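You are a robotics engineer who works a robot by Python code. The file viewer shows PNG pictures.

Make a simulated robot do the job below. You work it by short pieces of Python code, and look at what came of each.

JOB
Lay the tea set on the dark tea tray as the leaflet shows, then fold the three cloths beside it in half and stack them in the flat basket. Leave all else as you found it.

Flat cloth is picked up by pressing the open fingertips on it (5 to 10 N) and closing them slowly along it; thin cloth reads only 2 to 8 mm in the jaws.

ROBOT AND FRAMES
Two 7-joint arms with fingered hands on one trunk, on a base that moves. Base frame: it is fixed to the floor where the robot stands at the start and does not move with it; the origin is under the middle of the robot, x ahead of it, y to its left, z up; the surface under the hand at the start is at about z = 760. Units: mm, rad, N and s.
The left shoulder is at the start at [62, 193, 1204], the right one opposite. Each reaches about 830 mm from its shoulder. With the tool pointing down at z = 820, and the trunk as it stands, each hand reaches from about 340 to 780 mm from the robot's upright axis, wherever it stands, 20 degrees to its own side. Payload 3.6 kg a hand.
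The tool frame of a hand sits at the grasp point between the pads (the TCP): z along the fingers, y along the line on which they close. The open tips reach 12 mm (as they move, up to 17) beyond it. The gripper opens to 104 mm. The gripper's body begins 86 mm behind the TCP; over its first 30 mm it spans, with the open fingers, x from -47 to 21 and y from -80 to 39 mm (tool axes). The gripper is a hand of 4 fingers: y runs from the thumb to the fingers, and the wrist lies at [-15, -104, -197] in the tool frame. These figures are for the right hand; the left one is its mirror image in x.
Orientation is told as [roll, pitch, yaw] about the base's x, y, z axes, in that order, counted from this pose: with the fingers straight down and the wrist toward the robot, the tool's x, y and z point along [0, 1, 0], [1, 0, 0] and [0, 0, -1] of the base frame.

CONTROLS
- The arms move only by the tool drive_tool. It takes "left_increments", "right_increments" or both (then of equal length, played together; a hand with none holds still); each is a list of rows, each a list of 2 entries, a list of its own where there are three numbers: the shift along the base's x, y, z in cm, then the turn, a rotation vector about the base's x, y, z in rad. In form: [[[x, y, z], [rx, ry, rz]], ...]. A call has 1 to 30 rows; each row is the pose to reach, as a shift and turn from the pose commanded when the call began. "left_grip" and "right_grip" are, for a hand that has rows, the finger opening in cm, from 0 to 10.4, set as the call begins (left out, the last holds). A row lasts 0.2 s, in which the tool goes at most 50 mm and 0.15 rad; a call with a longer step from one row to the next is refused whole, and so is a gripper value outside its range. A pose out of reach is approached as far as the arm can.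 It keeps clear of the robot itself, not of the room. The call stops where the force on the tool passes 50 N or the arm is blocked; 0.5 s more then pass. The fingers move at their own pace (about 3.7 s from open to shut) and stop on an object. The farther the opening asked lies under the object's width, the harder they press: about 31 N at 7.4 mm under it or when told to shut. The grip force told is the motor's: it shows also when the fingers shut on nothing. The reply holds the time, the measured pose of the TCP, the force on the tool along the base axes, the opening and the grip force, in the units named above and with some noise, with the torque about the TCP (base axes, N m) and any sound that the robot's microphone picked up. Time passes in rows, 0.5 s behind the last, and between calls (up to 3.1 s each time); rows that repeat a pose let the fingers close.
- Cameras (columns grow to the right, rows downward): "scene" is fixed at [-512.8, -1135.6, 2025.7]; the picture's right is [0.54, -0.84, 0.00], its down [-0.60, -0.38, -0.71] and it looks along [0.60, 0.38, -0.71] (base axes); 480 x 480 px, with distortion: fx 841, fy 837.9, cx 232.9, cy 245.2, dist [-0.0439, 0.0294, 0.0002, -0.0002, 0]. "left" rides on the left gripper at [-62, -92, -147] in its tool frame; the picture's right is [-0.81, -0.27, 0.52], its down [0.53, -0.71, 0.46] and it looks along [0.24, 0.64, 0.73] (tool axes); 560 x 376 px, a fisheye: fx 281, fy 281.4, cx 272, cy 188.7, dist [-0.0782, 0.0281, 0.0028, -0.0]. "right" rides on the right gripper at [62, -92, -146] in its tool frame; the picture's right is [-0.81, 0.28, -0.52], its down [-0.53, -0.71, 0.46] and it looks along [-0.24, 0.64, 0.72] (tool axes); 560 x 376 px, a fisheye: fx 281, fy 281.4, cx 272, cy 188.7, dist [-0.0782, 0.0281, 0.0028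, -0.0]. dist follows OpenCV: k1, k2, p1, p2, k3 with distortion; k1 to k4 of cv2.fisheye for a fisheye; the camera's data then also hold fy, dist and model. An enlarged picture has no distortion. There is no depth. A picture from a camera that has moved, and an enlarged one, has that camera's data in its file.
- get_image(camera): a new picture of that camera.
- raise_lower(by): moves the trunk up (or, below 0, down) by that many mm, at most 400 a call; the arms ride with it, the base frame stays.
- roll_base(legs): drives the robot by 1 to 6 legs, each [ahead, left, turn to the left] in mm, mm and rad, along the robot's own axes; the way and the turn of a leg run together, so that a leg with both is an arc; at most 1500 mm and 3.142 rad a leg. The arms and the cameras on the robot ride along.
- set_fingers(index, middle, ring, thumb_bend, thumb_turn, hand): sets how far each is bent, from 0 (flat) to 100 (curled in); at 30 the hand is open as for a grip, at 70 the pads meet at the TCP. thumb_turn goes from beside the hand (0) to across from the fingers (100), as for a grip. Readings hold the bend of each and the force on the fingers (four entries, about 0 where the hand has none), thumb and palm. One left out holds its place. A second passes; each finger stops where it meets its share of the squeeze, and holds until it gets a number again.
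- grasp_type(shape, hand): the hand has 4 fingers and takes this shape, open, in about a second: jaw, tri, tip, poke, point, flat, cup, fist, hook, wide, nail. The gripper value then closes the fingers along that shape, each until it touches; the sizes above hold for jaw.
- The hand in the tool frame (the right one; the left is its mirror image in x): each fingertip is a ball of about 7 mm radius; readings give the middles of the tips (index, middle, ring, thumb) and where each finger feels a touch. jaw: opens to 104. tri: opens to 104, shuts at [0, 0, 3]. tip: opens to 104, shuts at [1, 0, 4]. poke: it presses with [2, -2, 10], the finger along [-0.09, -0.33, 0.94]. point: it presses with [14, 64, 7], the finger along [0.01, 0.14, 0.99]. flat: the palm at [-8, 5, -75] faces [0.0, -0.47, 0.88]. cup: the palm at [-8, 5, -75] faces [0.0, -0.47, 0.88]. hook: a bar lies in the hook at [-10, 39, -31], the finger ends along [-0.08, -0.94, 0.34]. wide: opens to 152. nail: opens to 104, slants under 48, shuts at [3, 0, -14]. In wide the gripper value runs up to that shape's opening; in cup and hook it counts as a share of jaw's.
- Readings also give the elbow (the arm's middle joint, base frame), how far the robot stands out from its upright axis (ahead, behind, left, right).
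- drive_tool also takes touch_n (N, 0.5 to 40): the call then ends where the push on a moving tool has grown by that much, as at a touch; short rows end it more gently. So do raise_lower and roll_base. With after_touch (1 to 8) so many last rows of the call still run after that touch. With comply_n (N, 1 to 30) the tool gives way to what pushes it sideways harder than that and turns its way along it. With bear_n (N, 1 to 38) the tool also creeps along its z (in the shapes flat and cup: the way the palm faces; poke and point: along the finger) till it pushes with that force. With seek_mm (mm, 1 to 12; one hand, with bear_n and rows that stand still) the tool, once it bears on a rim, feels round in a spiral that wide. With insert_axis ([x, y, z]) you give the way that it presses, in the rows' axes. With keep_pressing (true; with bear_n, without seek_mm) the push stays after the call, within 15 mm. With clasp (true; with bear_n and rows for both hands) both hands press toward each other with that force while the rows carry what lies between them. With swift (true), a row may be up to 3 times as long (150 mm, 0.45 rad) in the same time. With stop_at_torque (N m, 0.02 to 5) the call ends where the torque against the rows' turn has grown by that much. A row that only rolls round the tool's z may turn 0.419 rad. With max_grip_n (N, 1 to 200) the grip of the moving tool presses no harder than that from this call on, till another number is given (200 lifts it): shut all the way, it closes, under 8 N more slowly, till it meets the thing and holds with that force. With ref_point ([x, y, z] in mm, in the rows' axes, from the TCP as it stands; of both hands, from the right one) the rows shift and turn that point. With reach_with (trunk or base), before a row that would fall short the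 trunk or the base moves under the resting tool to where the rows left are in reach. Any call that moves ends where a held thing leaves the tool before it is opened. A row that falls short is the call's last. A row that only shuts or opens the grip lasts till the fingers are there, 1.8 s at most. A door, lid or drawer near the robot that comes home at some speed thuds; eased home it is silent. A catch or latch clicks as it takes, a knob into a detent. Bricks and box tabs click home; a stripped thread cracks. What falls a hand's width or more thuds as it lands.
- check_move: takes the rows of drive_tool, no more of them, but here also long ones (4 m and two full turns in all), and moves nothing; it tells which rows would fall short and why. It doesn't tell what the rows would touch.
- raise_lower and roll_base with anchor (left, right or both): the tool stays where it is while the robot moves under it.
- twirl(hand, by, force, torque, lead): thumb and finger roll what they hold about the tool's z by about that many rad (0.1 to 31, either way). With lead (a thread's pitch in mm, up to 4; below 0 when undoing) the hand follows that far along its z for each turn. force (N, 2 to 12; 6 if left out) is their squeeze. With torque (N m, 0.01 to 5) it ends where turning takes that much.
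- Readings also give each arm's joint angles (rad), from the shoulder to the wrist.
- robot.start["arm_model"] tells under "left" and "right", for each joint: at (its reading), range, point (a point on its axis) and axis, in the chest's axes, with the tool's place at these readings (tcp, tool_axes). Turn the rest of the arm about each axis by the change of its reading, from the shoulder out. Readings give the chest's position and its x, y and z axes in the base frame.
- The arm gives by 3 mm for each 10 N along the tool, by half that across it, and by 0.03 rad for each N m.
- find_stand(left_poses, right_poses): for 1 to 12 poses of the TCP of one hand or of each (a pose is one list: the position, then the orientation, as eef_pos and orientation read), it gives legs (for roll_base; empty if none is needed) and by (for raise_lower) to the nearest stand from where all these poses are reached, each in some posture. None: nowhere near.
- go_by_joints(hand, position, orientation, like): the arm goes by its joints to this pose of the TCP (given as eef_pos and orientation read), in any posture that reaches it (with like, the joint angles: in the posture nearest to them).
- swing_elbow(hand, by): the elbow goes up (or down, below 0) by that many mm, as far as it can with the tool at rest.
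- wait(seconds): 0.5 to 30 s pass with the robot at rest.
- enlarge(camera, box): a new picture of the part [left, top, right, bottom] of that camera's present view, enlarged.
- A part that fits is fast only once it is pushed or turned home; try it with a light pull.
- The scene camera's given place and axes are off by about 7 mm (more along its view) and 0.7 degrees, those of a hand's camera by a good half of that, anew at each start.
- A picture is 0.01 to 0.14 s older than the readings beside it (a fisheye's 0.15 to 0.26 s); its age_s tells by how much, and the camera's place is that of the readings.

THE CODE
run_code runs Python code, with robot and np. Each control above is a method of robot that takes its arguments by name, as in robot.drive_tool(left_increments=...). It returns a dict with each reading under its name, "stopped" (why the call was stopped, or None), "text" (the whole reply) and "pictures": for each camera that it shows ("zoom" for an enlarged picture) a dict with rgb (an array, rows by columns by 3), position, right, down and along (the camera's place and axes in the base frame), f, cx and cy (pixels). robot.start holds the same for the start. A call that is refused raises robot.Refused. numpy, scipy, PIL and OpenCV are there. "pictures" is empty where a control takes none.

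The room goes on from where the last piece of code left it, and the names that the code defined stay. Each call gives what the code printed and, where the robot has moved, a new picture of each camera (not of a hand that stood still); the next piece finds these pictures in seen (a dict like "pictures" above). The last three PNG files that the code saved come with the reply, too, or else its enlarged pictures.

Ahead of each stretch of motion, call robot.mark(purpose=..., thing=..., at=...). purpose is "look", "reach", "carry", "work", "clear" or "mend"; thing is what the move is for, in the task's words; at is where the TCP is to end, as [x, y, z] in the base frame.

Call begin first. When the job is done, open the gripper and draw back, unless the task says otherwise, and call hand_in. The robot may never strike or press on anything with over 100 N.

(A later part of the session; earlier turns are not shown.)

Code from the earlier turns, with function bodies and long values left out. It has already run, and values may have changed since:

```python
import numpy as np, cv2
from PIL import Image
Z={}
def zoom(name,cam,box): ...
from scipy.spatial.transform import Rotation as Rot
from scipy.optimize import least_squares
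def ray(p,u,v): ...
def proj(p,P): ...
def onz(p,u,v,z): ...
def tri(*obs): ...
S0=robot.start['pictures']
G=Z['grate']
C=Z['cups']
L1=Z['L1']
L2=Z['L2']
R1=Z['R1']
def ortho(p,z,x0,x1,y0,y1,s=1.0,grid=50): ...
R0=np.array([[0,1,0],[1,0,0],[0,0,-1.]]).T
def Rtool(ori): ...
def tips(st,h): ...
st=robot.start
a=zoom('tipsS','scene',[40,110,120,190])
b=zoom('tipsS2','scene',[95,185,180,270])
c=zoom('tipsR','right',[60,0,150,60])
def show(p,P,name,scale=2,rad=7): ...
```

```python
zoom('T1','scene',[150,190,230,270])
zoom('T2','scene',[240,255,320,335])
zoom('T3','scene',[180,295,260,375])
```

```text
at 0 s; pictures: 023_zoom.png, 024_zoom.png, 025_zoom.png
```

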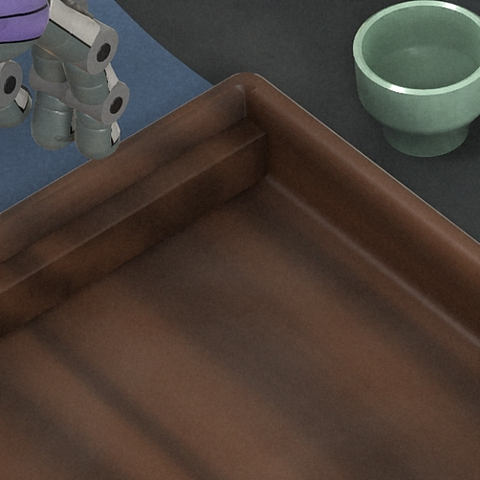

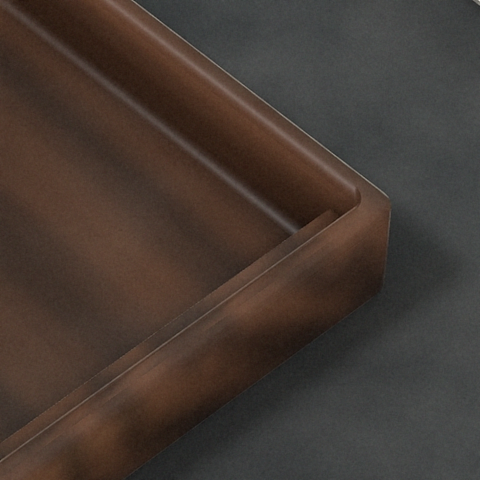

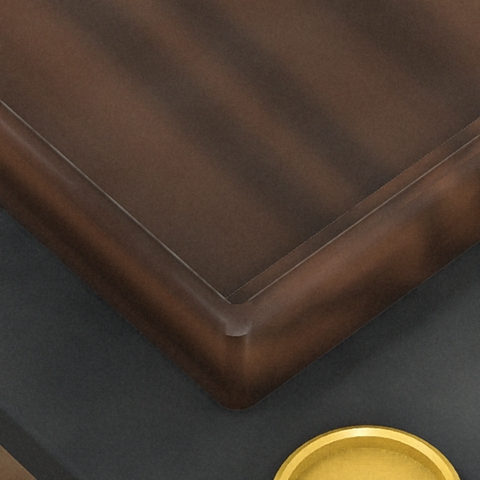

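```python
for k,v in Z.items():
    d=np.linalg.norm(np.array(v['position'])-S0['scene']['position'])
    v['cam']='scene' if d<1 else ('left' if np.linalg.norm(np.array(v['position'])-S0['left']['position'])<1 else 'right')
for k in S0: S0[k]['cam']=k
CAL={c:np.zeros(6) for c in ['scene','left','right']}
def cor(p,cal=None):
    c=(cal or CAL)[p['cam']]
    M=np.stack([p['right'],p['down'],p['along']],1)
    M2=M@Rot.from_rotvec(c[3:]).as_matrix()
    q=dict(p);q['position']=np.array(p['position'])+M@c[:3];q['right'],q['down'],q['along']=M2.T
    return q
def zoom(name,cam,box):
    r=robot.enlarge(camera=cam,box=box); Z[name]=r['pictures']['zoom'];Z[name]['cam']=cam; return Z[name]
from scipy.ndimage import map_coordinates, gaussian_filter
def fitcirc(p,u,v,z,r0,dr=4,ang=(0,360),mode='abs',name=None,ch=None,n=120):
    # circle on a level plane round the pixel (u,v); gives the centre's pixel, centre and radius
    q=cor(p);c=onz(q,u,v,z)[:2];r=r0
    im=gaussian_filter(p['rgb'].astype(float),(0.7,0.7,0))
    th=np.radians(np.linspace(ang[0],ang[1],n,endpoint=False))
    for it,w in enumerate([dr,dr*.6,max(dr*.35,1.0)]):
        rs=np.linspace(r-w,r+w,41)
        P=np.stack([c[0]+np.outer(np.cos(th),rs),c[1]+np.outer(np.sin(th),rs),np.full((n,41),z)],-1)
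        uv=proj(q,P.reshape(-1,3))
        I=np.stack([map_coordinates(im[...,k],[uv[:,1],uv[:,0]],order=1,mode='nearest') for k in range(3)],-1).reshape(n,41,3)
        g=np.gradient(I,axis=1)
        s={'abs':np.linalg.norm(g,axis=2),'dark':-I.sum(2),'bright':I.sum(2),'fall':-g.sum(2),'rise':g.sum(2)}[mode]
        k=s.argmax(1);E=P[np.arange(n),k,:2]
        f=least_squares(lambda x:np.hypot(E[:,0]-x[0],E[:,1]-x[1])-x[2],[c[0],c[1],r],loss='cauchy',f_scale=0.4)
        c=f.x[:2];r=f.x[2]
    res=np.median(np.abs(f.fun));uvc=proj(q,[c[0],c[1],z])[0]
    p.setdefault('ov',[]).append(proj(q,np.stack([c[0]+r*np.cos(np.linspace(0,6.283,40)),c[1]+r*np.sin(np.linspace(0,6.283,40)),np.full(40,z)],1)))
    print(name,'c',c.round(1),'z',z,'r %.1f res %.2f'%(r,res),'px',uvc.round(1))
    return uvc,c,r
def showov(p,name,scale=2):
    im=cv2.resize(np.ascontiguousarray(p['rgb']),None,fx=scale,fy=scale,interpolation=cv2.INTER_CUBIC)
    for L in p.get('ov',[]):
        for u,v in L: cv2.circle(im,(int((u+.5)*scale),int((v+.5)*scale)),1,(255,0,255),-1)
    Image.fromarray(im).save(name)
OBS=[] # (landmark,picture,u,v,sigma_px)
KNOWN={};ZG={}
def ob(n,p,u,v,s=1.0): OBS.append((n,p,u,v,s))
tl=tips(st,'left');trr=tips(st,'right')
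KNOWN.update(lth=tl[3],lin=tl[0],lring=tl[2],rth=trr[3],rring=trr[2])
ob('lth',Z['tipsS'],256/2,597/2,5);ob('lin',Z['tipsS'],717/2,262/2,5);ob('lring',Z['tipsS'],570/2,186/2,5)
ob('rth',Z['tipsS2'],215/2,700/2,5);ob('rring',Z['tipsS2'],802/2,314/2,5)
ob('lth',Z['tipsR'],465/2,686/2,5);ob('lin',Z['tipsR'],953/2,598/2,4);ob('lring',Z['tipsR'],808/2,470/2,4)
for n,r0,lst in [('dW',35,[(G,362,227),(L2,330,220),(R1,300,247)]),('dR',33,[(G,258,277),(L2,342,318),(R1,237,258)]),('dM',33,[(G,183,221),(L2,217,377),(R1,170,190)]),('dP',39,[(G,217,126),(L2,128,331),(R1,185,127)]),('dL',33,[(G,112,168),(R1,102,119)])]:
    ZG[n]='grate'
    for p,u,v in lst:
        uv,c,r=fitcirc(p,u,v,765,r0,4,mode='fall',name=n);ob(n,p,*uv,0.5)
ob('blueFL',G,72,309.5,1);ob('blueFL',L2,259,525,1);ob('blueFL',Z['tipsR'],1032/2,915/2,1.5);ZG['blueFL']='cloth'
ob('creamFR',Z['tipsS'],901/2,488/2,1.5);ob('creamFR',L2,225,542,1);ob('creamFR',Z['tipsR'],977/2,864/2,1.5);ZG['creamFR']='cloth'
ob('blueFR',Z['R2'],459,98,1);ob('blueFR',L1,177,520,1);ZG['blueFR']='cloth'
ob('blueNR',Z['R2'],93,320,1);ob('blueNR',Z['L3'],473,387,1);ZG['blueNR']='cloth'
ob('blueNL',Z['tipsR'],30/2,1055/2,1.5);ob('blueNL',Z['L3'],292,388,1);ZG['blueNL']='cloth'
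ob('creamNR',Z['basket'],54,480,30)
ob('creamNR',Z['L3'],280,389,1);ZG['creamNR']='cloth'
ob('leafL',C,304,372,1.5);ob('leafL',L1,304,385,1.5)
for n,z,r0,lst in [('pitT',835,30,[(C,182,57),(L2,479,71),(R1,380,286)]),('cupA',800,26,[(C,93,173),(L1,114,451),(R1,335,345)]),('cupB',800,26,[(C,114,285),(L1,227,438),(R1,367,432)]),('cupC',800,26,[(L1,197,352),(R1,469,406)]),
   ('sau1',772,29,[(Z['saucers'],349,97),(Z['R3'],218,249)]),('sau2',772,29,[(Z['saucers'],125,216),(Z['R3'],144,433)]),('potT',825,26,[(Z['pot'],180,230),(Z['R3'],382,337)])]:
    for p,u,v in lst:
        uv,c,r=fitcirc(p,u,v,z,r0,4,mode='fall',name=n);ob(n,p,*uv,1.0)
def BA(verbose=True):
    names=sorted({o[0] for o in OBS}-set(KNOWN));groups=sorted(set(ZG.values()))
    X0=[]
    for n in names:
        o=[(cor(p),u,v) for m,p,u,v,s in OBS if m==n]
        X0.append(tri(*o)[0] if len(o)>1 else onz(*o[0],765))
    x0=np.concatenate([CAL['scene'],CAL['left'],CAL['right'],[765.]*len(groups),np.ravel(X0)])
    def un(x):
        cal={'scene':x[:6],'left':x[6:12],'right':x[12:18]};g=dict(zip(groups,x[18:18+len(groups)]))
        L=dict(zip(names,x[18+len(groups):].reshape(-1,3)));L.update(KNOWN);return cal,g,L
    def f(x):
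        cal,g,L=un(x);r=[];cache={}
        for n,p,u,v,s in OBS:
            if id(p) not in cache: cache[id(p)]=cor(p,cal)
            q=cache[id(p)];d=np.linalg.norm(L[n]-q['position'])
            s2=np.hypot(s,(0.15 if p['cam']=='scene' else 0.6)*p['f']/d)
            r+=list((proj(q,L[n])[0]-[u,v])/s2)
        r+=list(cal['scene']/[5,5,9,.009,.009,.009])
        for c in['left','right']: r+=list(cal[c]/[2.5,2.5,3,.005,.005,.005])
        for n,k in ZG.items():
            if n in L: r.append((L[n][2]-g[k])/0.3)
        for k,(z,s) in ZP.items(): r.append((g[k]-z)/s)
        return np.array(r)
    s=least_squares(f,x0,loss='soft_l1',f_scale=1.5,x_scale='jac');cal,g,L=un(s.x);CAL.update(cal)
    if verbose:
        for c in cal: print(c,cal[c][:3].round(1),np.degrees(cal[c][3:]).round(2))
        print({k:round(v,1) for k,v in g.items()})
        for n in names: print(n,L[n].round(1),[round(float(np.hypot(*s.fun[2*i:2*i+2])),1) for i,o in enumerate(OBS) if o[0]==n])
        print([(o[0],round(float(np.hypot(*s.fun[2*i:2*i+2])),1)) for i,o in enumerate(OBS) if o[0] in KNOWN])
    return L
ZP={'cloth':(761,15)}
LM=BA()
showov(G,'a.png');showov(C,'b.png');showov(Z['R3'],'c.png')
```

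```text
dW c [ 882.8 -200.3] z 765 r 34.2 res 0.20 px [361.  226.1]
dW c [ 855.2 -181.7] z 765 r 33.8 res 0.25 px [327.5 219.9]
dW c [ 870.2 -180.2] z 765 r 34.7 res 0.49 px [300.1 247.1]
dR c [ 784.6 -167.2] z 765 r 32.2 res 0.18 px [257.4 276.3]
dR c [ 758.4 -149.5] z 765 r 32.0 res 0.17 px [339.6 316.3]
dR c [ 770.3 -147.3] z 765 r 32.5 res 0.42 px [237.5 258.2]
dM c [811.3 -75.1] z 765 r 32.2 res 0.17 px [182.6 220.9]
dM c [784.1 -57.8] z 765 r 31.9 res 0.17 px [215.5 375.9]
dM c [797.8 -53.4] z 765 r 32.8 res 0.30 px [171.3 189.4]
dP c [935. -21.] z 765 r 38.3 res 0.21 px [217.  125.3]
dP c [905.2  -3.1] z 765 r 38.0 res 0.35 px [126.5 330. ]
dP c [923.6   2.7] z 765 r 38.9 res 0.50 px [185.7 127.1]
dL c [838.1  17. ] z 765 r 32.1 res 0.21 px [111.3 168.2]
dL c [825.4  40.8] z 765 r 32.8 res 0.35 px [103.7 119.2]
pitT c [ 808.2 -312.3] z 835 r 30.0 res 0.17 px [181.6  57.9]
pitT c [ 775.6 -277.3] z 835 r 28.4 res 0.19 px [475.7  70.4]
pitT c [ 784.9 -287.2] z 835 r 29.8 res 0.61 px [381.7 285.3]
cupA c [ 717.4 -304.5] z 800 r 26.1 res 0.14 px [ 92.8 174.6]
cupA c [ 693.  -280.1] z 800 r 25.6 res 0.33 px [111.9 451.8]
cupA c [ 700.3 -283.9] z 800 r 26.4 res 0.43 px [336.7 344.9]
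cupB c [ 636.3 -372.7] z 800 r 26.1 res 0.13 px [113.7 287.3]
cupB c [ 614.9 -347.5] z 800 r 25.5 res 0.21 px [224.3 438.3]
cupB c [ 619.2 -352.3] z 800 r 26.4 res 0.33 px [368.2 431.2]
cupC c [ 756.9 -431.9] z 800 r 25.5 res 0.61 px [195.4 351.7]
cupC c [ 764.3 -439.8] z 800 r 26.4 res 0.51 px [469.9 405.3]
sau1 c [ 379.5 -712. ] z 772 r 30.1 res 0.14 px [349.1  98.1]
sau1 c [ 365.1 -688.7] z 772 r 29.8 res 0.18 px [218.8 247.2]
sau2 c [ 264.7 -658.7] z 772 r 30.0 res 0.21 px [124.9 216.2]
sau2 c [ 251.5 -636.3] z 772 r 29.7 res 0.08 px [144.2 430.3]
potT c [ 356.8 -807.5] z 825 r 27.7 res 0.15 px [178.9 229. ]
potT c [ 343.6 -779. ] z 825 r 27.4 res 0.27 px [382.6 335.2]
scene [-4.5 -2.1  3.6] [-0.13 -0.71 -0.12]
left [-2.6 -1.8 -3.5] [ 0.13 -0.09  0.13]
right [ 0.2 -1.3 -0.6] [-0.14 -0.08 -0.25]
{'cloth': np.float64(759.9), 'grate': np.float64(771.1)}
blueFL [657.5 -42.4 759.9] [1.4, 0.5, 1.2]
blueFR [ 590.9 -283.   759.9] [0.2, 0.3]
blueNL [412.9  26.4 760. ] [0.1, 0.3]
blueNR [ 348.4 -216.2  759.9] [0.3, 0.3]
creamFR [660.9 -17.9 760. ] [0.4, 0.6, 0.8]
creamNR [418.2  54.5 759.9] [0.6, 0.0]
cupA [ 698.4 -282.8  800.1] [0.1, 0.1, 0.1]
cupB [ 618.8 -351.3  799.6] [0.1, 0.2, 0.1]
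cupC [ 764.5 -438.6  799.1] [0.0, 0.0]
dL [809.8  34.2 771.1] [0.2, 0.3]
dM [783.9 -57.7 771.1] [0.2, 0.3, 0.1]
dP [905.5  -3.1 771.1] [0.2, 0.3, 0.1]
dR [ 758.  -149.5  771. ] [0.1, 0.2, 0.2]
dW [ 855.  -181.8  771. ] [0.2, 0.2, 0.2]
leafL [ 650.3 -465.6  763.5] [0.1, 0.3]
pitT [ 796.1 -285.3  828. ] [0.0, 0.0, 0.1]
potT [ 346.5 -787.1  821.5] [0.1, 0.1]
sau1 [ 366.7 -691.8  770.6] [0.0, 0.1]
sau2 [ 252.1 -639.4  770.7] [0.1, 0.2]
[('lth', 0.0), ('lin', 0.8), ('lring', 0.6), ('rth', 1.0), ('rring', 0.1), ('lth', 1.7), ('lin', 0.8), ('lring', 0.7)]
at 0 s; pictures: a.png, b.png, c.png
```

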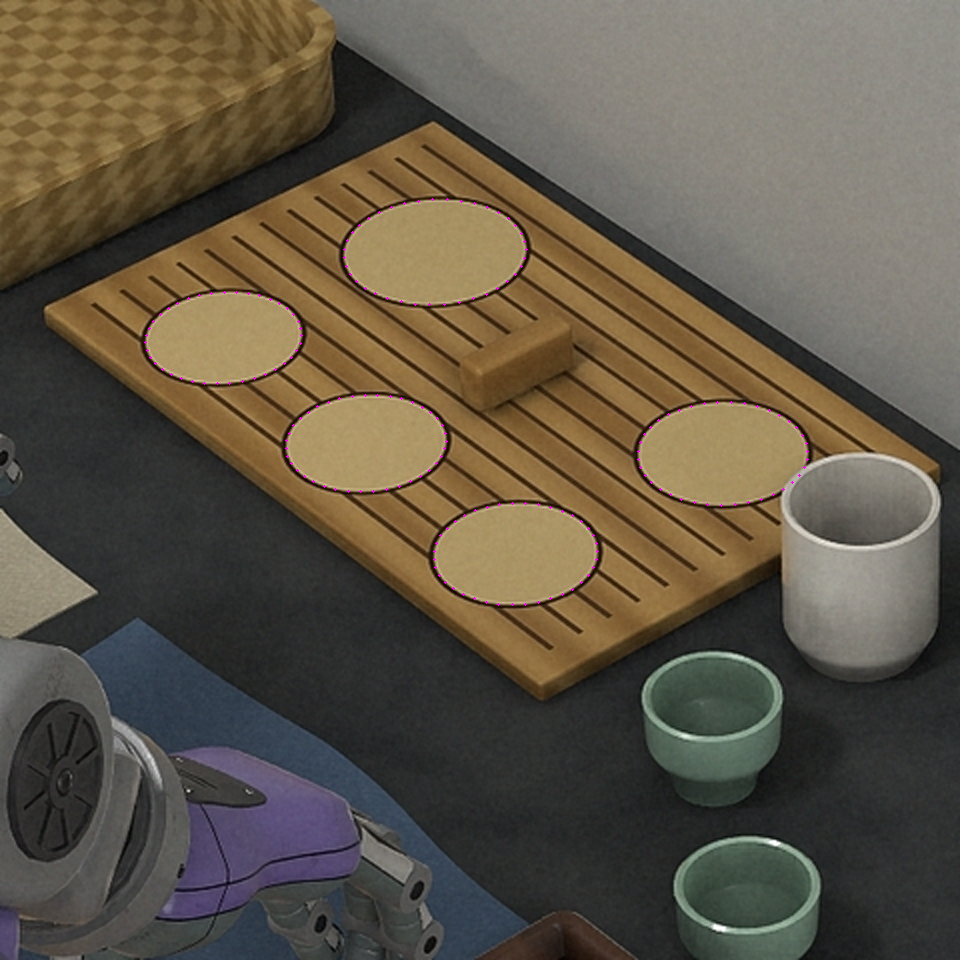

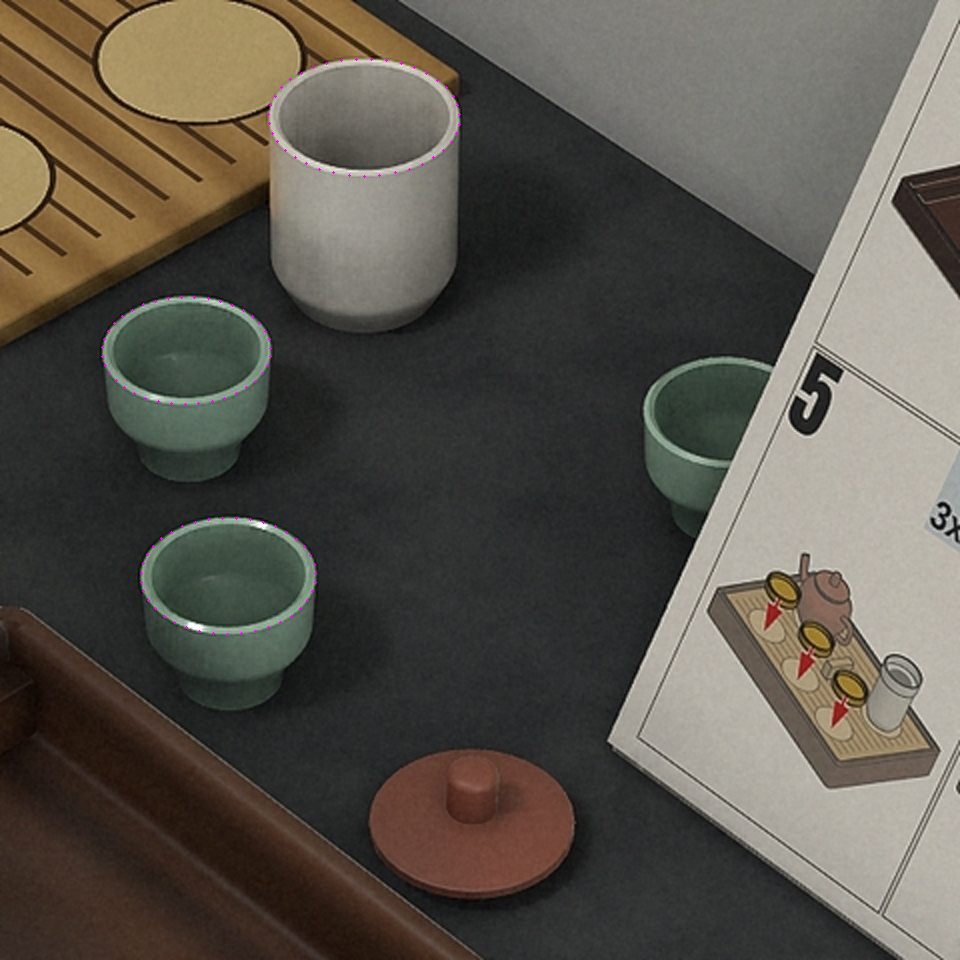

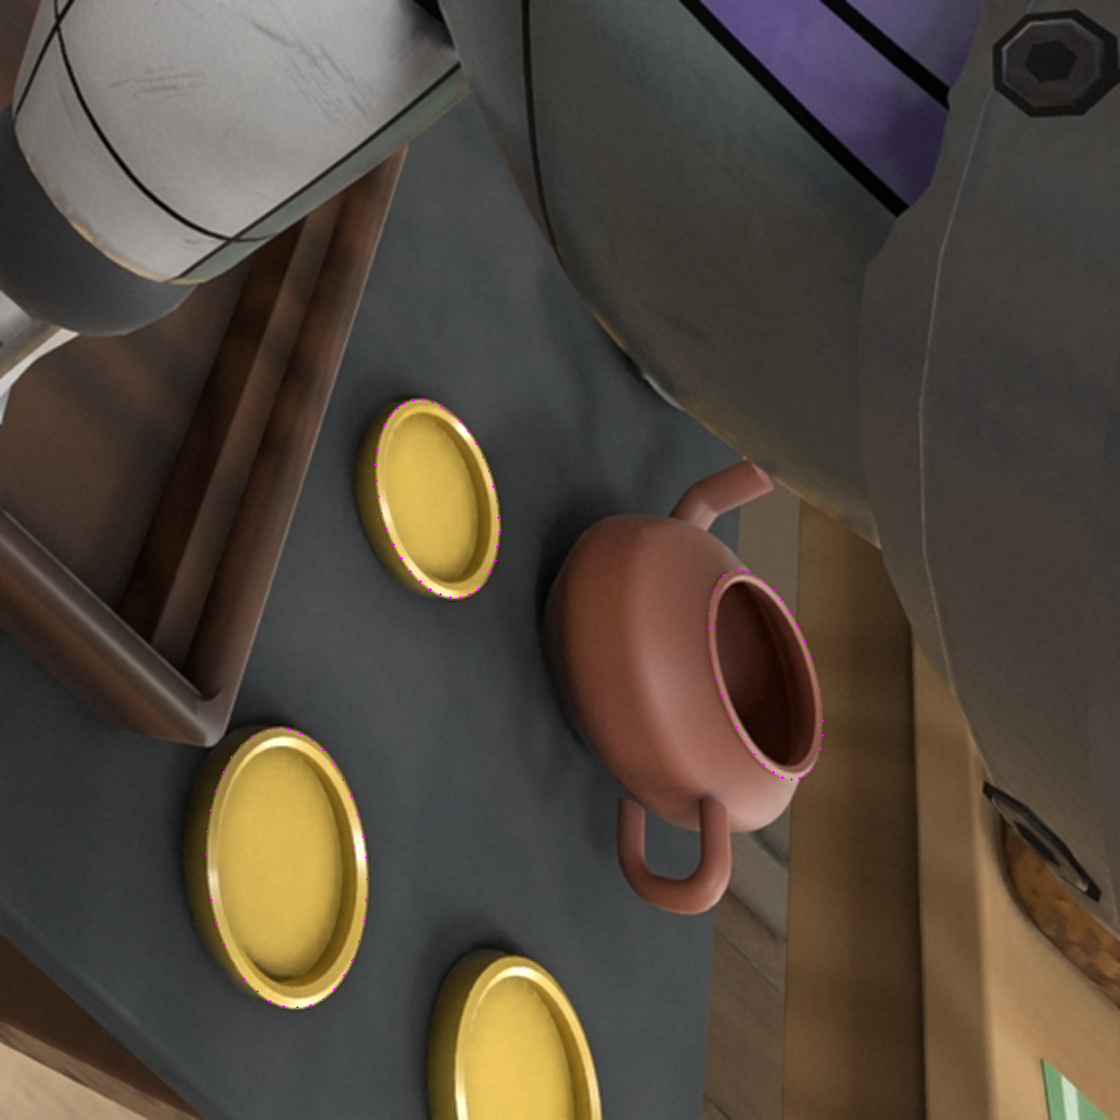

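```python
def T3(*o): return tri(*[(cor(p),u,v) for p,u,v in o])
def OZ(p,u,v,z): return onz(cor(p),u,v,z).round(1)
sc=S0['scene']
e1=OZ(Z['saucers'],0,287,758);e2=OZ(Z['saucers'],201,479,758);e3=OZ(Z['tray'],0,273,758);e4=OZ(Z['R2'],0,386,758);e5=OZ(Z['L3'],250,409,758)
print(e1,e2,e3,e4,e5)
print('edge',np.arctan2(e5[0]-e2[0],e5[1]-e2[1]),'grate',np.arctan2(*(LM['dL']-LM['dR'])[:2]))
H=-0.275
RT=Rot.from_euler('z',H).as_matrix()
def toT(P): return (np.array(P,float)@RT).round(1)
def toB(P): return np.array(P,float)@RT.T
for n in LM: print(n,toT(LM[n]))
print('edge',[toT(e) for e in (e1,e2,e3,e4,e5)])
def orthoT(p,z,a0,a1,b0,b1,s=1.0,grid=50,gain=1.0):
    q=cor(p)
    xs=a1-np.arange(int((a1-a0)*s))/s;ys=b1-np.arange(int((b1-b0)*s))/s
    X,Y=np.meshgrid(xs,ys,indexing='ij')
    P=toB(np.stack([X.ravel(),Y.ravel(),np.full(X.size,z)],1))
    uv=proj(q,P).astype(np.float32)
    im=cv2.remap(np.ascontiguousarray(p['rgb']),uv[:,0].reshape(X.shape),uv[:,1].reshape(X.shape),cv2.INTER_CUBIC)
    im=np.clip(im*float(gain),0,255).astype(np.uint8)
    if grid:
        ov=im.copy()
        for x in range(int(np.ceil(a0/grid))*grid,int(a1),grid):
            r=int(round((a1-x)*s));cv2.line(ov,(0,r),(im.shape[1],r),(255,255,255),1)
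            for i in (im,ov): cv2.putText(i,str(x),(2,r-2),0,0.35,(255,255,0),1)
        for y in range(int(np.ceil(b0/grid))*grid,int(b1),grid):
            c=int(round((b1-y)*s));cv2.line(ov,(c,0),(c,im.shape[0]),(255,255,255),1)
            for i in (im,ov): cv2.putText(i,str(y),(c+2,10),0,0.35,(255,255,0),1)
        im=cv2.addWeighted(im,0.78,ov,0.22,0)
    return im
def save(im,n): Image.fromarray(im).save(n)
print('tray inner far-left',toT(T3((Z['T1'],247,87),(Z['R2'],506,109),(L1,235,491))[0]))
print('tray ledge far-left',T3((Z['T1'],267,134),(Z['R2'],508,137)),toT(T3((Z['T1'],267,134),(Z['R2'],508,137))[0]))
print('tray inner near-left',T3((Z['tipsS2'],192/2,750/2),(Z['R2'],211,314)))
print('tray inner near-right',T3((Z['T3'],236,313),(Z['R3'],103,352)))
print('handle top',T3((G,234,181),(L2,218,303)),T3((G,281,160),(L2,212,264)))
print('lid knob',toT(T3((C,236,385),(L1,363,383))[0]))
save(orthoT(sc,759,300,1000,-800,850,0.95,100),'a.png')
save(orthoT(Z['tray'],795,370,720,-550,-100,2.4,50,1.8),'b.png')
save(orthoT(G,771,700,980,0,400,2.6,50),'c.png')
```

```text
[ 196. -608.  758.] [ 160.8 -737.2  758. ] [ 285.6 -277.9  758. ] [ 308.4 -208.   758. ] [405.7 141.1 758. ]
edge 0.2719272479367059 grate 0.274697949640577
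blueFL [644.3 137.7 759.9]
blueFR [ 645.5 -111.9  759.9]
blueNL [390.2 137.6 760. ]
blueNR [ 394.  -113.5  759.9]
creamFR [641.  162.2 760. ]
creamNR [387.7 166.  759.9]
cupA [749.  -82.5 800.1]
cupB [ 690.9 -170.1  799.6]
cupC [ 854.9 -214.6  799.1]
dL [770.1 252.8 771.1]
dM [770.1 157.3 771.1]
dP [872.4 242.9 771.1]
dR [770.1  62.  771. ]
dW [872.2  57.3 771. ]
leafL [ 752.3 -271.5  763.5]
pitT [843.6 -58.5 828. ]
potT [ 547.2 -663.4  821.5]
sau1 [ 540.7 -566.2  770.6]
sau2 [ 416.2 -546.9  770.7]
lth [441.1  50.3 908.4]
lin [557.2  75.5 906.9]
lring [548.2 109.2 910.2]
rth [ 341.2 -292.6  974.2]
rring [ 462.7 -286.9  976.2]
edge [array([ 353.7, -531.9,  758. ]), array([ 354.9, -665.8,  758. ]), array([ 350.3, -189.9,  758. ]), array([ 353.3, -116.4,  758. ]), array([352.1, 246. , 758. ])]
tray inner far-left [ 625.4 -147.3  802. ]
tray ledge far-left (array([ 559.5, -322.4,  787.4]), [0.2, 0.2]) [ 626.  -158.4  787.4]
tray inner near-left (array([ 356.9, -259. ,  805. ]), [0.1, 0.1])
tray inner near-right (array([ 273. , -578.6,  800.4]), [0.1, 0.1])
handle top (array([817.2, -86.3, 797.9]), [2.3, 2.3]) (array([868.9, -95.3, 792.5]), [0.6, 0.6])
lid knob [ 695.8 -272.9  788.8]
at 0 s; pictures: a.png, b.png, c.png
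```

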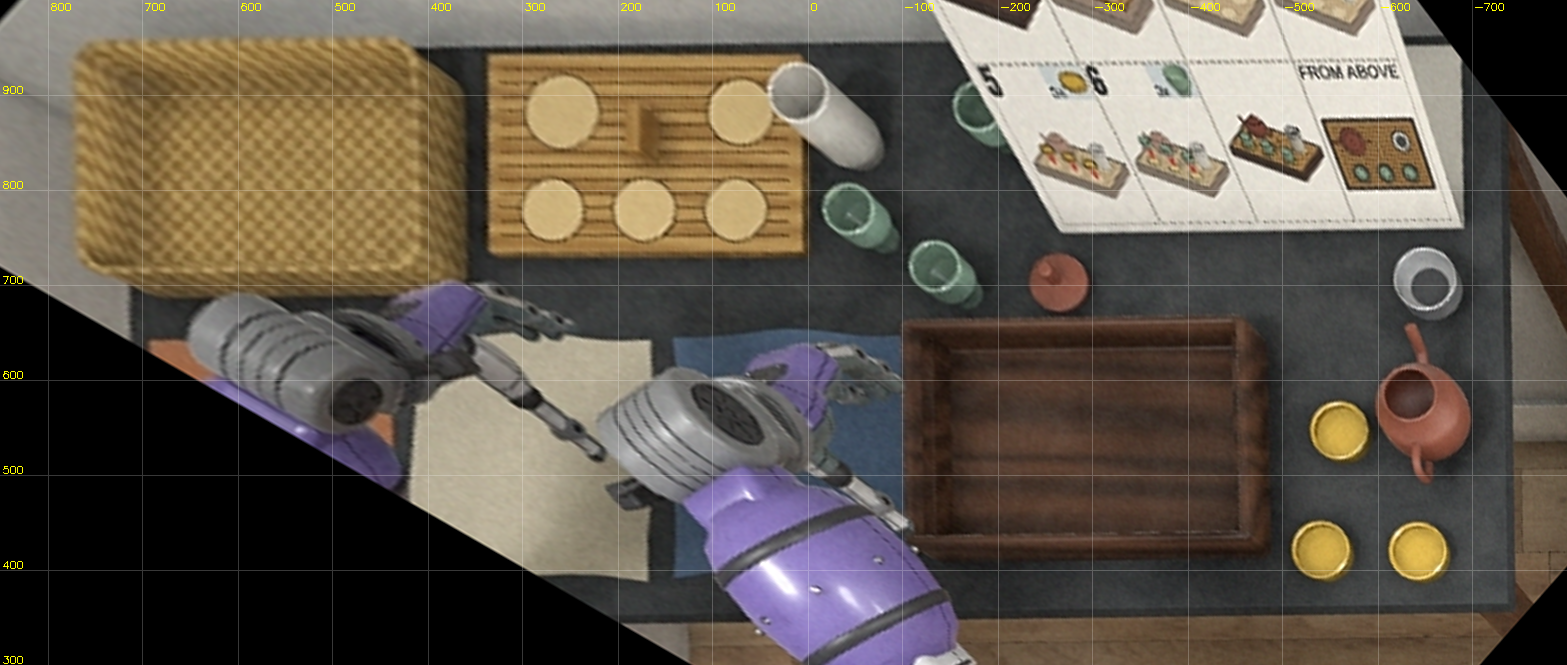

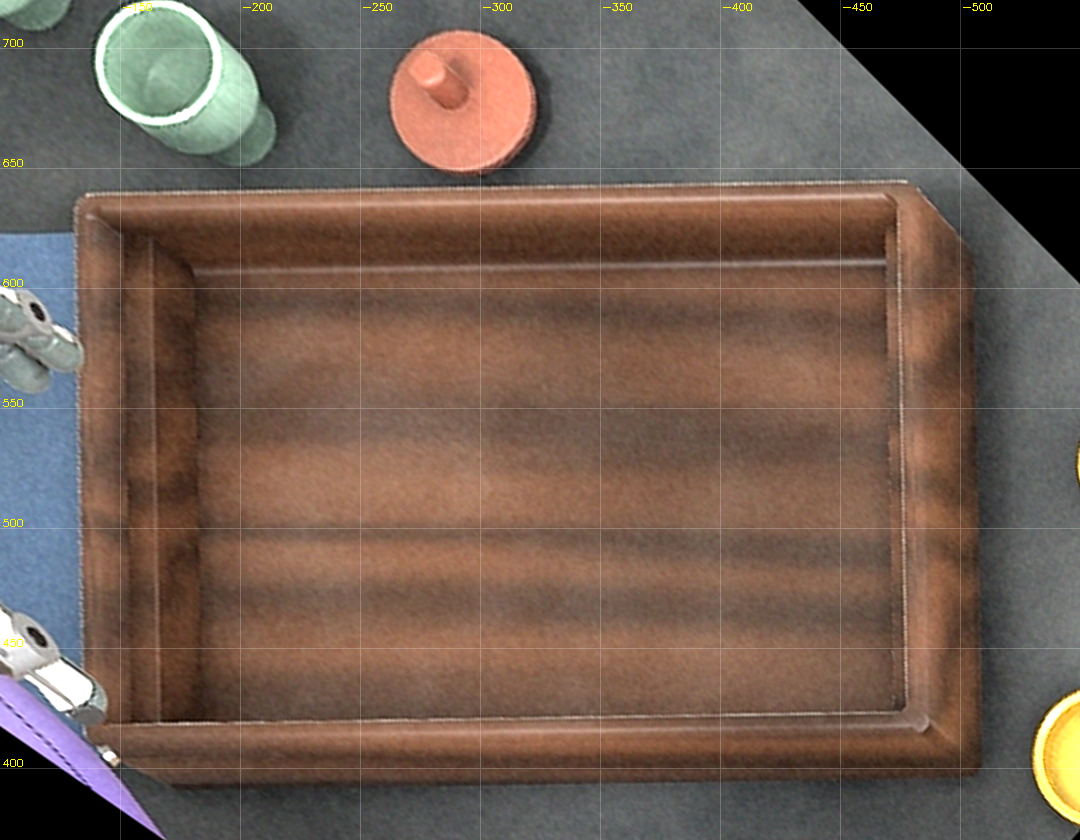

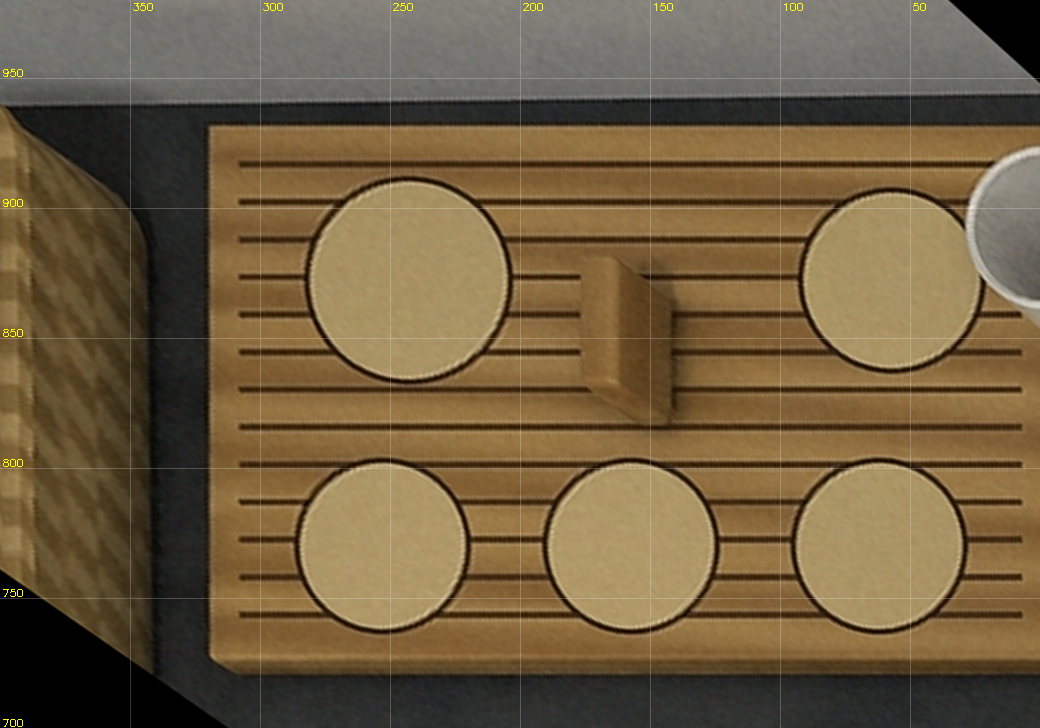

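```python
def OT(p,u,v,z): return toT(onz(cor(p),u,v,z))
def onplaneT(p,u,v,axis,val):
    o,d=ray(cor(p),u,v);o=o@RT;d=d@RT;return (o+d*(val-o[axis])/d[axis]).round(1)
print('scene cam T',toT(cor(sc)['position']))
print('wall corner', T3((Z['basket'],150,30),(Z['L3'],100,238)))
for a in (960,970,980): print('corner if wall a',a,onplaneT(Z['basket'],150,30,0,a))
print('left wall floor',OT(Z['L3'],247,410,0),OT(Z['L3'],240,500,0),OT(Z['L3'],236,420,0),OT(Z['L3'],229,555,0))
print('feet',OT(Z['L3'],374,457,20),OT(Z['L3'],420,447,20))
print('leaf top-left',onplaneT(sc,329,95,1,-271),onplaneT(sc,273,222,1,-271))
print('leaf base back',OT(L1,208,334,760))
print('spout',toT(T3((Z['pot'],283,151),(Z['R3'],380,237))[0]),'handle',toT(T3((Z['pot'],70,352),(Z['R3'],345,448))[0]))
def ori(yaw): return [0,0,H+yaw]
def pose(a,b,z,yaw): return list(toB([a,b,z]))+ori(yaw)
for nm,kw in [('grateL',dict(left_poses=[pose(835,150,785,-1.57)])),('grateL+tray',dict(left_poses=[pose(835,150,785,-1.57),pose(525,-318,815,-1.57)])),
  ('grateR',dict(right_poses=[pose(835,150,785,1.57)])),('grateR+tray',dict(right_poses=[pose(835,150,785,1.57),pose(525,-318,815,1.57)])),
  ('grateL0',dict(left_poses=[pose(841,150,785,0)])),
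  ('tea',dict(left_poses=[pose(844,-58,810,0),pose(855,-215,790,0),pose(562,-410,850,-.5),pose(460,-310,830,0)],right_poses=[pose(700,-650,775,0),pose(416,-648,775,0),pose(460,-310,830,0),pose(562,-410,870,0)]))]:
    try:
        r=robot.find_stand(**kw);print(nm,{k:v for k,v in r.items() if k not in('pictures',)} if isinstance(r,dict) else r)
    except Exception as e: print(nm,'ERR',e)
```

```text
scene cam T [ -185.8 -1226.2  2024.6]
wall corner (array([ 670.4,  111.5, 1089.2]), [5.7, 5.7])
corner if wall a 960 [960.  925.2 693.6]
corner if wall a 970 [970. 944. 682.]
corner if wall a 980 [980.  962.7 670.4]
left wall floor [162.3 937.5   0. ] [-233.7  944.1    0. ] [  99. 1044.    0.] [-414.9  995.6    0. ]
feet [ 60.4 120.7  20. ] [116.  -71.9  20. ]
leaf top-left [ 902.2 -271.  1024.8] [ 754.4 -271.   757.8]
leaf base back [ 943.4 -269.6  760. ]
spout [ 617.2 -662.3  816.6] handle [ 478.9 -666.9  798.4]
grateL {'stopped': None, 'text': 'legs: [[300.0, -75.0, 0.0], [0.0, 0.0, -0.262]]\nby: -100.0', 'legs': [[300.0, -75.0, 0.0], [0.0, 0.0, -0.262]], 'by': -100.0}
grateL+tray {'stopped': None, 'text': 'legs: [[300.0, -75.0, 0.0], [0.0, 0.0, -0.262]]\nby: -100.0', 'legs': [[300.0, -75.0, 0.0], [0.0, 0.0, -0.262]], 'by': -100.0}
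grateR {'stopped': None, 'text': 'legs: [[300.0, 0.0, 0.0]]\nby: -100.0', 'legs': [[300.0, 0.0, 0.0]], 'by': -100.0}
grateR+tray {'stopped': None, 'text': 'legs: [[300.0, 0.0, 0.0]]\nby: -100.0', 'legs': [[300.0, 0.0, 0.0]], 'by': -100.0}
grateL0 {'stopped': None, 'text': 'legs: [[300.0, -75.0, 0.0]]\nby: 0.0', 'legs': [[300.0, -75.0, 0.0]], 'by': 0.0}
tea {'stopped': None, 'text': 'legs: [[0.0, -225.0, 0.0], [0.0, 0.0, -0.524]]\nby: -300.0', 'legs': [[0.0, -225.0, 0.0], [0.0, 0.0, -0.524]], 'by': -300.0}
at 0 s; pictures: scene
```

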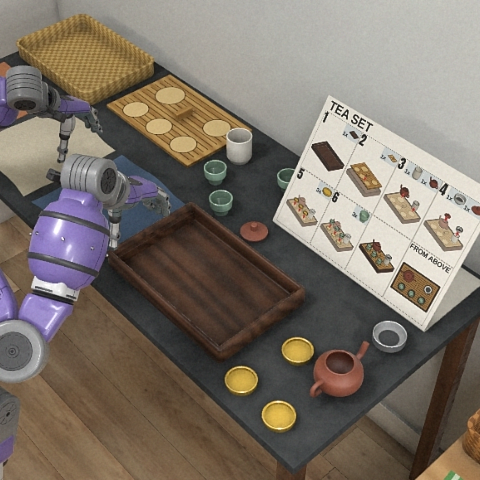

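```python
zoom('body1','scene',[0,200,280,480])
zoom('body2','right',[0,150,260,376])
zoom('body3','left',[300,176,560,376])
import inspect
print([m for m in dir(robot) if not m.startswith('_')])
```

```text
['Refused', 'start']
at 0 s; pictures: 033_zoom.png, 034_zoom.png, 035_zoom.png
```

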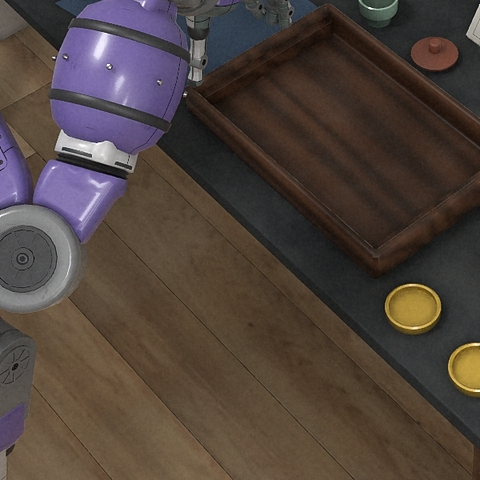

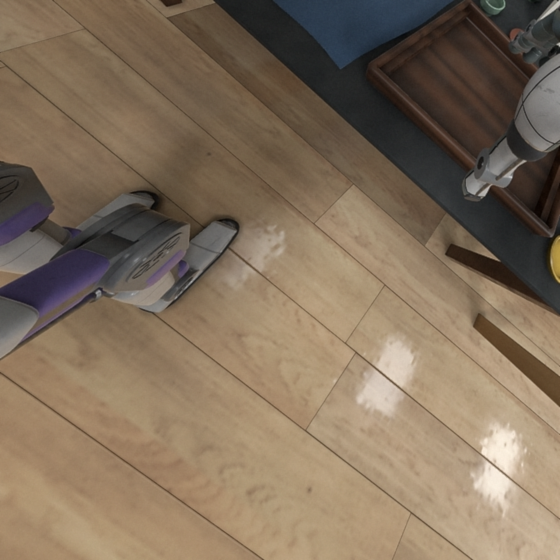

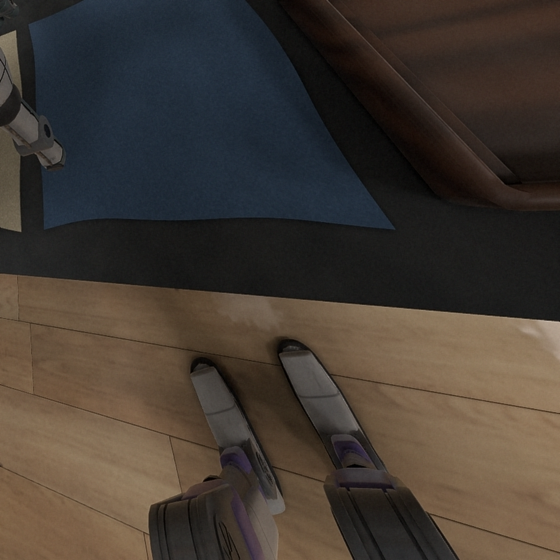

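```python
print('left knee inner',T3((Z['body2'],6,186),(Z['body3'],228,543)))
print('right knee front',T3((Z['body2'],188,228),(Z['body3'],365,487)))
print('toe R',T3((Z['body2'],236,224),(Z['body3'],288,342)),'toe L',T3((Z['body2'],155,196),(Z['body3'],200,359)))
def onplane(p,u,v,axis,val):
    o,d=ray(cor(p),u,v);return (o+d*(val-o[axis])/d[axis]).round(1)
for y in (-150,-190): print('hip disc',onplane(Z['body1'],15,365,1,y),'knee disc',onplane(Z['body2'],160,262,1,y))
print('table legs',OT(Z['body2'],452,252,0),OT(Z['body2'],481,320,0),OT(Z['body2'],170,3,0))
def rows_to(st,h,P,R):
    p0=np.array(st[h+'_eef_pos']);Rc=Rtool(st[h+'_orientation'])
    return [list((np.array(P)-p0)/10),list(Rot.from_matrix(R@Rc.T).as_rotvec())]
# the same relative pose as from a stand at (a,b) square to the table
for sa,sb in [(150,0),(200,0),(200,-100),(230,-50)]:
    r=robot.check_move(left_increments=[rows_to(st,'left',[835-sa,150-sb,785],Rtool([0,0,-1.57]))]);print(sa,sb,r['text'])
```

```text
left knee inner (array([105.6,  59.7, 466.6]), [1.1, 1.1])
right knee front (array([  98.5, -107.4,  376.1]), [14.4, 14.4])
toe R (array([ 79.3, -99. , -39.8]), [5.7, 5.7]) toe L (array([ 82. , 109.5, -35.8]), [5.0, 5.0])
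hip disc [  76.5 -150.   482. ] knee disc [  80.4 -150.   474.3]
hip disc [  52.5 -190.   545. ] knee disc [ 114.2 -190.   635.8]
table legs [ 406.4 -697.5    0. ] [ 317.3 -928.3    0. ] [381.4 660.2   0. ]
150 0 left hand would fall short: row 1 (row 1: the arm is stretched; short by 62.0 mm and 0.297 rad; the last pose is in reach with the trunk moved by -200.0 mm; with reach_with the robot looks for a place from which the rows are in reach)
left fingertips at the last pose, as now bent (base frame): [[679.0, 92.0, 782.0], [696.0, 91.0, 781.0], [713.0, 90.0, 785.0], [685.0, 209.0, 783.0]]
200 0 left hand would fall short: row 1 (row 1: the arm is stretched; short by 24.0 mm and 0.122 rad; the last pose is in reach with the trunk moved by -50.0 mm; with reach_with the robot looks for a place from which the rows are in reach)
left fingertips at the last pose, as now bent (base frame): [[629.0, 92.0, 782.0], [646.0, 91.0, 781.0], [663.0, 90.0, 785.0], [635.0, 209.0, 783.0]]
200 -100 left hand would fall short: row 1 (row 1: the arm is stretched; short by 44.0 mm and 0.175 rad; the last pose is in reach with the trunk moved by -100.0 mm; with reach_with the robot looks for a place from which the rows are in reach)
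left fingertips at the last pose, as now bent (base frame): [[629.0, 192.0, 782.0], [646.0, 191.0, 781.0], [663.0, 190.0, 785.0], [635.0, 309.0, 783.0]]
230 -50 left hand would fall short: row 1 (row 1: the arm is stretched; short by 7.0 mm and 0.035 rad; the last pose is in reach with the trunk moved by -150.0 mm; with reach_with the robot looks for a place from which the rows are in reach)
left fingertips at the last pose, as now bent (base frame): [[599.0, 142.0, 782.0], [616.0, 141.0, 781.0], [633.0, 140.0, 785.0], [605.0, 259.0, 783.0]]
at 0 s; pictures: scene
```

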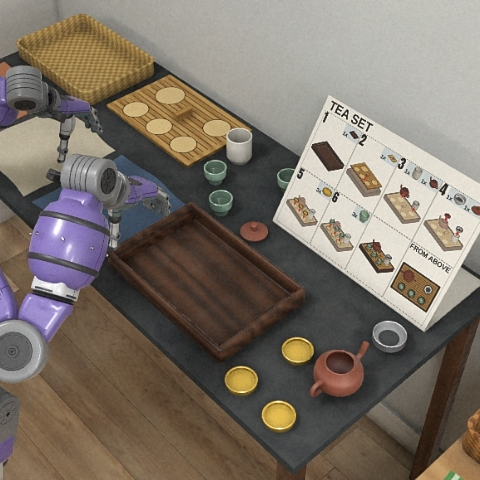

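```python
def chk(h,stand,poses):
    sa,sb,sh=stand;Rs=Rot.from_euler('z',-sh).as_matrix()
    base=np.array([st['robot x, y, heading'][0],st['robot x, y, heading'][1],0])
    rows=[rows_to(st,h,base+Rs@np.array([a-sa,b-sb,z]),Rtool([0,0,np.radians(y)-sh])) for a,b,z,y in poses]
    r=robot.check_move(**{h+'_increments':rows});print(h,stand,r['text'].split('\n')[0][:400])
for stand in [(220,0,0),(220,50,0),(200,30,-0.25),(180,50,-0.3),(200,50,-0.15)]:
    chk('left',stand,[(835,150,860,-90),(835,150,784,-90),(835,150,880,-90),(600,0,880,-90)])
for stand in [(150,-320,0),(170,-330,0),(130,-300,0)]:
    chk('left',stand,[(530,-318,880,-90),(530,-318,812,-90),(530,-318,880,-90),(844,-58,880,-10),(844,-58,810,-10),(566,-409,900,-60),(566,-409,850,-60),(696,-273,785,-60),(563,-224,880,-60)])
    chk('left',stand,[(855,-215,880,0),(855,-215,790,0),(464,-406,900,-90),(464,-406,835,-90),(461,-215,835,-90)])
    chk('right',stand,[(547,-663,880,-50),(547,-663,788,-50),(563,-224,900,40),(563,-224,826,40),(700,-650,880,70),(700,-650,775,70),(566,-409,890,70)])
    chk('right',stand,[(416,-547,850,20),(416,-547,773,20),(461,-215,880,90),(461,-215,813,90),(416,-648,773,20),(464,-406,880,90),(464,-406,813,90)])
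```

```text
left (220, 0, 0) left hand would fall short: row 2 (row 2: the arm is stretched; short by 23.0 mm and 0.0 rad; another posture of the arm reaches the last pose; with reach_with the robot looks for a place from which the rows are in reach)
left (220, 50, 0) left hand would fall short: row 2 (row 2: the arm is stretched; short by 14.0 mm and 0.0 rad; another posture of the arm reaches the last pose; with reach_with the robot looks for a place from which the rows are in reach)
left (200, 30, -0.25) every row is in reach
left (180, 50, -0.3) every row is in reach
left (200, 50, -0.15) every row is in reach
left (150, -320, 0) every row is in reach
left (150, -320, 0) every row is in reach
right (150, -320, 0) right hand would fall short: row 1, 3, 4, 5, 6, 7 (row 1: joint 4 at its end (1 is at the shoulder); short by 118.0 mm and 0.785 rad; the last pose is in reach with the trunk moved by 50.0 mm; with reach_with the robot looks for a place from which the rows are in reach)
right (150, -320, 0) right hand would fall short: row 1, 2, 3, 4, 5 (row 1: joint 4 at its end (1 is at the shoulder); short by 191.0 mm and 0.332 rad; another posture of the arm reaches the last pose; with reach_with the robot looks for a place from which the rows are in reach)
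left (170, -330, 0) every row is in reach
left (170, -330, 0) every row is in reach
right (170, -330, 0) right hand would fall short: row 1, 3, 4, 5, 6, 7 (row 1: joint 4 at its end (1 is at the shoulder); short by 117.0 mm and 0.838 rad; the last pose is in reach with the trunk moved by 50.0 mm; with reach_with the robot looks for a place from which the rows are in reach)
right (170, -330, 0) right hand would fall short: row 1, 2, 3, 4, 5 (row 1: joint 4 at its end (1 is at the shoulder); short by 205.0 mm and 0.332 rad; another posture of the arm reaches the last pose; with reach_with the robot looks for a place from which the rows are in reach)
left (130, -300, 0) every row is in reach
left (130, -300, 0) left hand would fall short: row 2 (row 2: the arm is stretched; short by 6.0 mm and 0.0 rad; another posture of the arm reaches the last pose; with reach_with the robot looks for a place from which the rows are in reach)
right (130, -300, 0) right hand would fall short: row 3, 4, 5, 6, 7 (row 3: the arm would meet the other arm; short by 138.0 mm and 0.489 rad; another posture of the arm reaches the last pose; with reach_with the robot looks for a place from which the rows are in reach)
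right (130, -300, 0) right hand would fall short: row 1, 2, 3, 4 (row 1: joint 4 at its end (1 is at the shoulder); short by 169.0 mm and 0.332 rad; another posture of the arm reaches the last pose; with reach_with the robot looks for a place from which the rows are in reach)
at 0 s; pictures: scene
```

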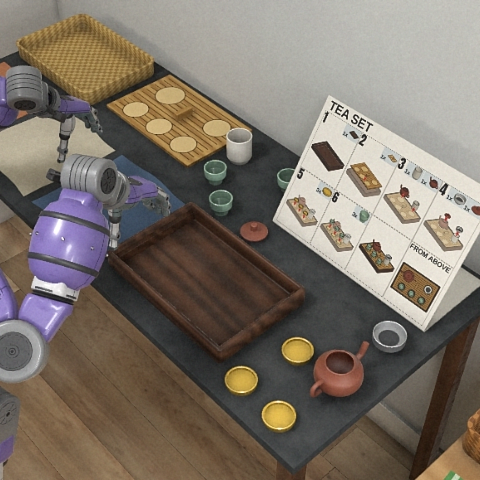

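```python
AM=robot.start['arm_model']
def rot(ax,t):
    x,y,z=ax;c=np.cos(t);s=np.sin(t);C=1-c
    return np.array([[c+x*x*C,x*y*C-z*s,x*z*C+y*s],[y*x*C+z*s,c+y*y*C,y*z*C-x*s],[z*x*C-y*s,z*y*C+x*s,c+z*z*C]])
MD={h:dict(at=np.array(m['at']),pt=np.array(m['point']),ax=np.array(m['axis'])/np.linalg.norm(m['axis'],axis=1)[:,None],tcp=np.array(m['tcp']),R=np.array(m['tool_axes']).T,lo=np.array(m['range'])[:,0],hi=np.array(m['range'])[:,1]) for h,m in AM.items()}
def fk(h,q):
    m=MD[h];R=np.eye(3);t=np.zeros(3);pts=[];axs=[]
    for i in range(7):
        pts.append(R@m['pt'][i]+t);axs.append(R@m['ax'][i])
        Ri=rot(m['ax'][i],q[i]-m['at'][i]);t=R@(m['pt'][i]-Ri@m['pt'][i])+t;R=R@Ri
    return R@m['tcp']+t,R@m['R'],np.array(pts),np.array(axs)
def ik(h,P,R,q0,it=60,mg=0.06):
    m=MD[h];q=np.array(q0,float)
    for k in range(it):
        p,Rc,pts,axs=fk(h,q);e=np.r_[P-p,200*Rot.from_matrix(R@Rc.T).as_rotvec()]
        if np.linalg.norm(e)<0.3:break
        J=np.vstack([np.cross(axs,p-pts).T,200*axs.T]);n=np.linalg.norm(e)
        if n>60:e=e*60/n
        w=np.ones(7)
        for _ in range(2):
            Jw=J*w;dq=w*(Jw.T@np.linalg.solve(Jw@Jw.T+100*np.eye(6),e))
            w=np.where(((q+dq>m['hi']-mg)|(q+dq<m['lo']+mg)),0.03,w)
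        q=np.clip(q+dq,m['lo']+mg,m['hi']-mg)
    p,Rc,pts,axs=fk(h,q);return q,np.linalg.norm(np.r_[P-p,200*Rot.from_matrix(R@Rc.T).as_rotvec()]),pts
CH0=np.array(st['chest position'])-[-1.5,-2.8,0];CR0=np.array(st['chest axes']).T
for h in MD:
    p,R,pts,_=fk(h,st[h+'_joint angles']);print(h,(np.array(st['chest position'])+CR0@p).round(1),(pts@CR0.T+st['chest position']).round(0).tolist())
def tochest(stand,a,b,z,yaw,dz=0):
    sa,sb,sh=stand;Rs=Rot.from_euler('z',-sh).as_matrix()
    P=Rs@np.array([a-sa,b-sb,z-dz]);R=Rtool([0,0,np.radians(yaw)-sh])
    return CR0.T@(P-CH0),CR0.T@R
seeds={'left':[st['left_joint angles'],[.6,.6,-.8,1.8,-.4,-1.2,.3]],'right':[st['right_joint angles'],[.8,.4,.9,1.8,.3,-1.4,-.3]]}
def ok(h,stand,a,b,z,yaw,dz=0):
    P,R=tochest(stand,a,b,z,yaw,dz)
    return any(ik(h,P,R,s,40)[1]<1 for s in seeds[h])
import time;t=time.time()
for h,yaws in (('right',(-60,-30,0,30,60,90)),):
  for yaw in yaws:
    print('yaw',yaw)
    for y in (100,0,-100,-200,-300,-400):
        print('%5d'%y,''.join('#' if ok(h,(0,0,0),x,y,790,yaw) else '.' for x in range(200,800,25)),''.join('#' if ok(h,(0,0,0),x,y,880,yaw) else '.' for x in range(200,800,25)))
print(time.time()-t)
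```

```text
left [497.9 -72.  910.4] [[62.0, 125.0, 1204.0], [62.0, 193.0, 1204.0], [125.0, 196.0, 1135.0], [284.0, 181.0, 983.0], [334.0, 103.0, 1010.0], [393.0, -57.0, 1107.0], [426.0, -57.0, 1064.0]]
right [ 307.8 -373.9  976.4] [[62.0, -125.0, 1204.0], [62.0, -193.0, 1204.0], [25.0, -257.0, 1147.0], [-38.0, -423.0, 1017.0], [47.0, -430.0, 1062.0], [203.0, -389.0, 1173.0], [236.0, -389.0, 1130.0]]
yaw -60
  100 ......#######........... .......########.........
    0 #################....... #......############.....
 -100 ###################..... ...#################....
 -200 ..##################.... ......###############...
 -300 ...#################.... .......##############...
 -400 ####################.... .....################...
yaw -30
  100 #################....... ##.###############......
    0 ####################.... #####################...
 -100 .####################... ......################..
 -200 ....#################... ........###############.
 -300 ....#################... .......###############..
 -400 ####################.... .....#################..
yaw 0
  100 ###################..... ####################....
    0 #####################... .....#################..
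 -100 ....##################.. ........###############.
 -200 .....#################.. ........###############.
 -300 ..###################... .......###############..
 -400 ####################.... #####################...
yaw 30
  100 ###################..... ####################....
    0 .###################.... ......###############...
 -100 ....#################... .......###############..
 -200 ...##################... .......###############..
 -300 ####################.... ....#################...
 -400 ##################...... ###################.....
yaw 60
  100 ##################...... .##################.....
    0 .##################..... .....###############....
 -100 ..#################..... ......##############....
 -200 ###################..... ....################....
 -300 ##################...... ###################.....
 -400 ################........ #################.......
yaw 90
  100 ################........ #################.......
    0 #################....... ...###############......
 -100 #################....... ...###############......
 -200 #################....... ..################......
 -300 ###############......... ################........
 -400 #############........... ##############..........
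27.105722188949585
at 0 s; pictures: none, as the robot has not moved
```

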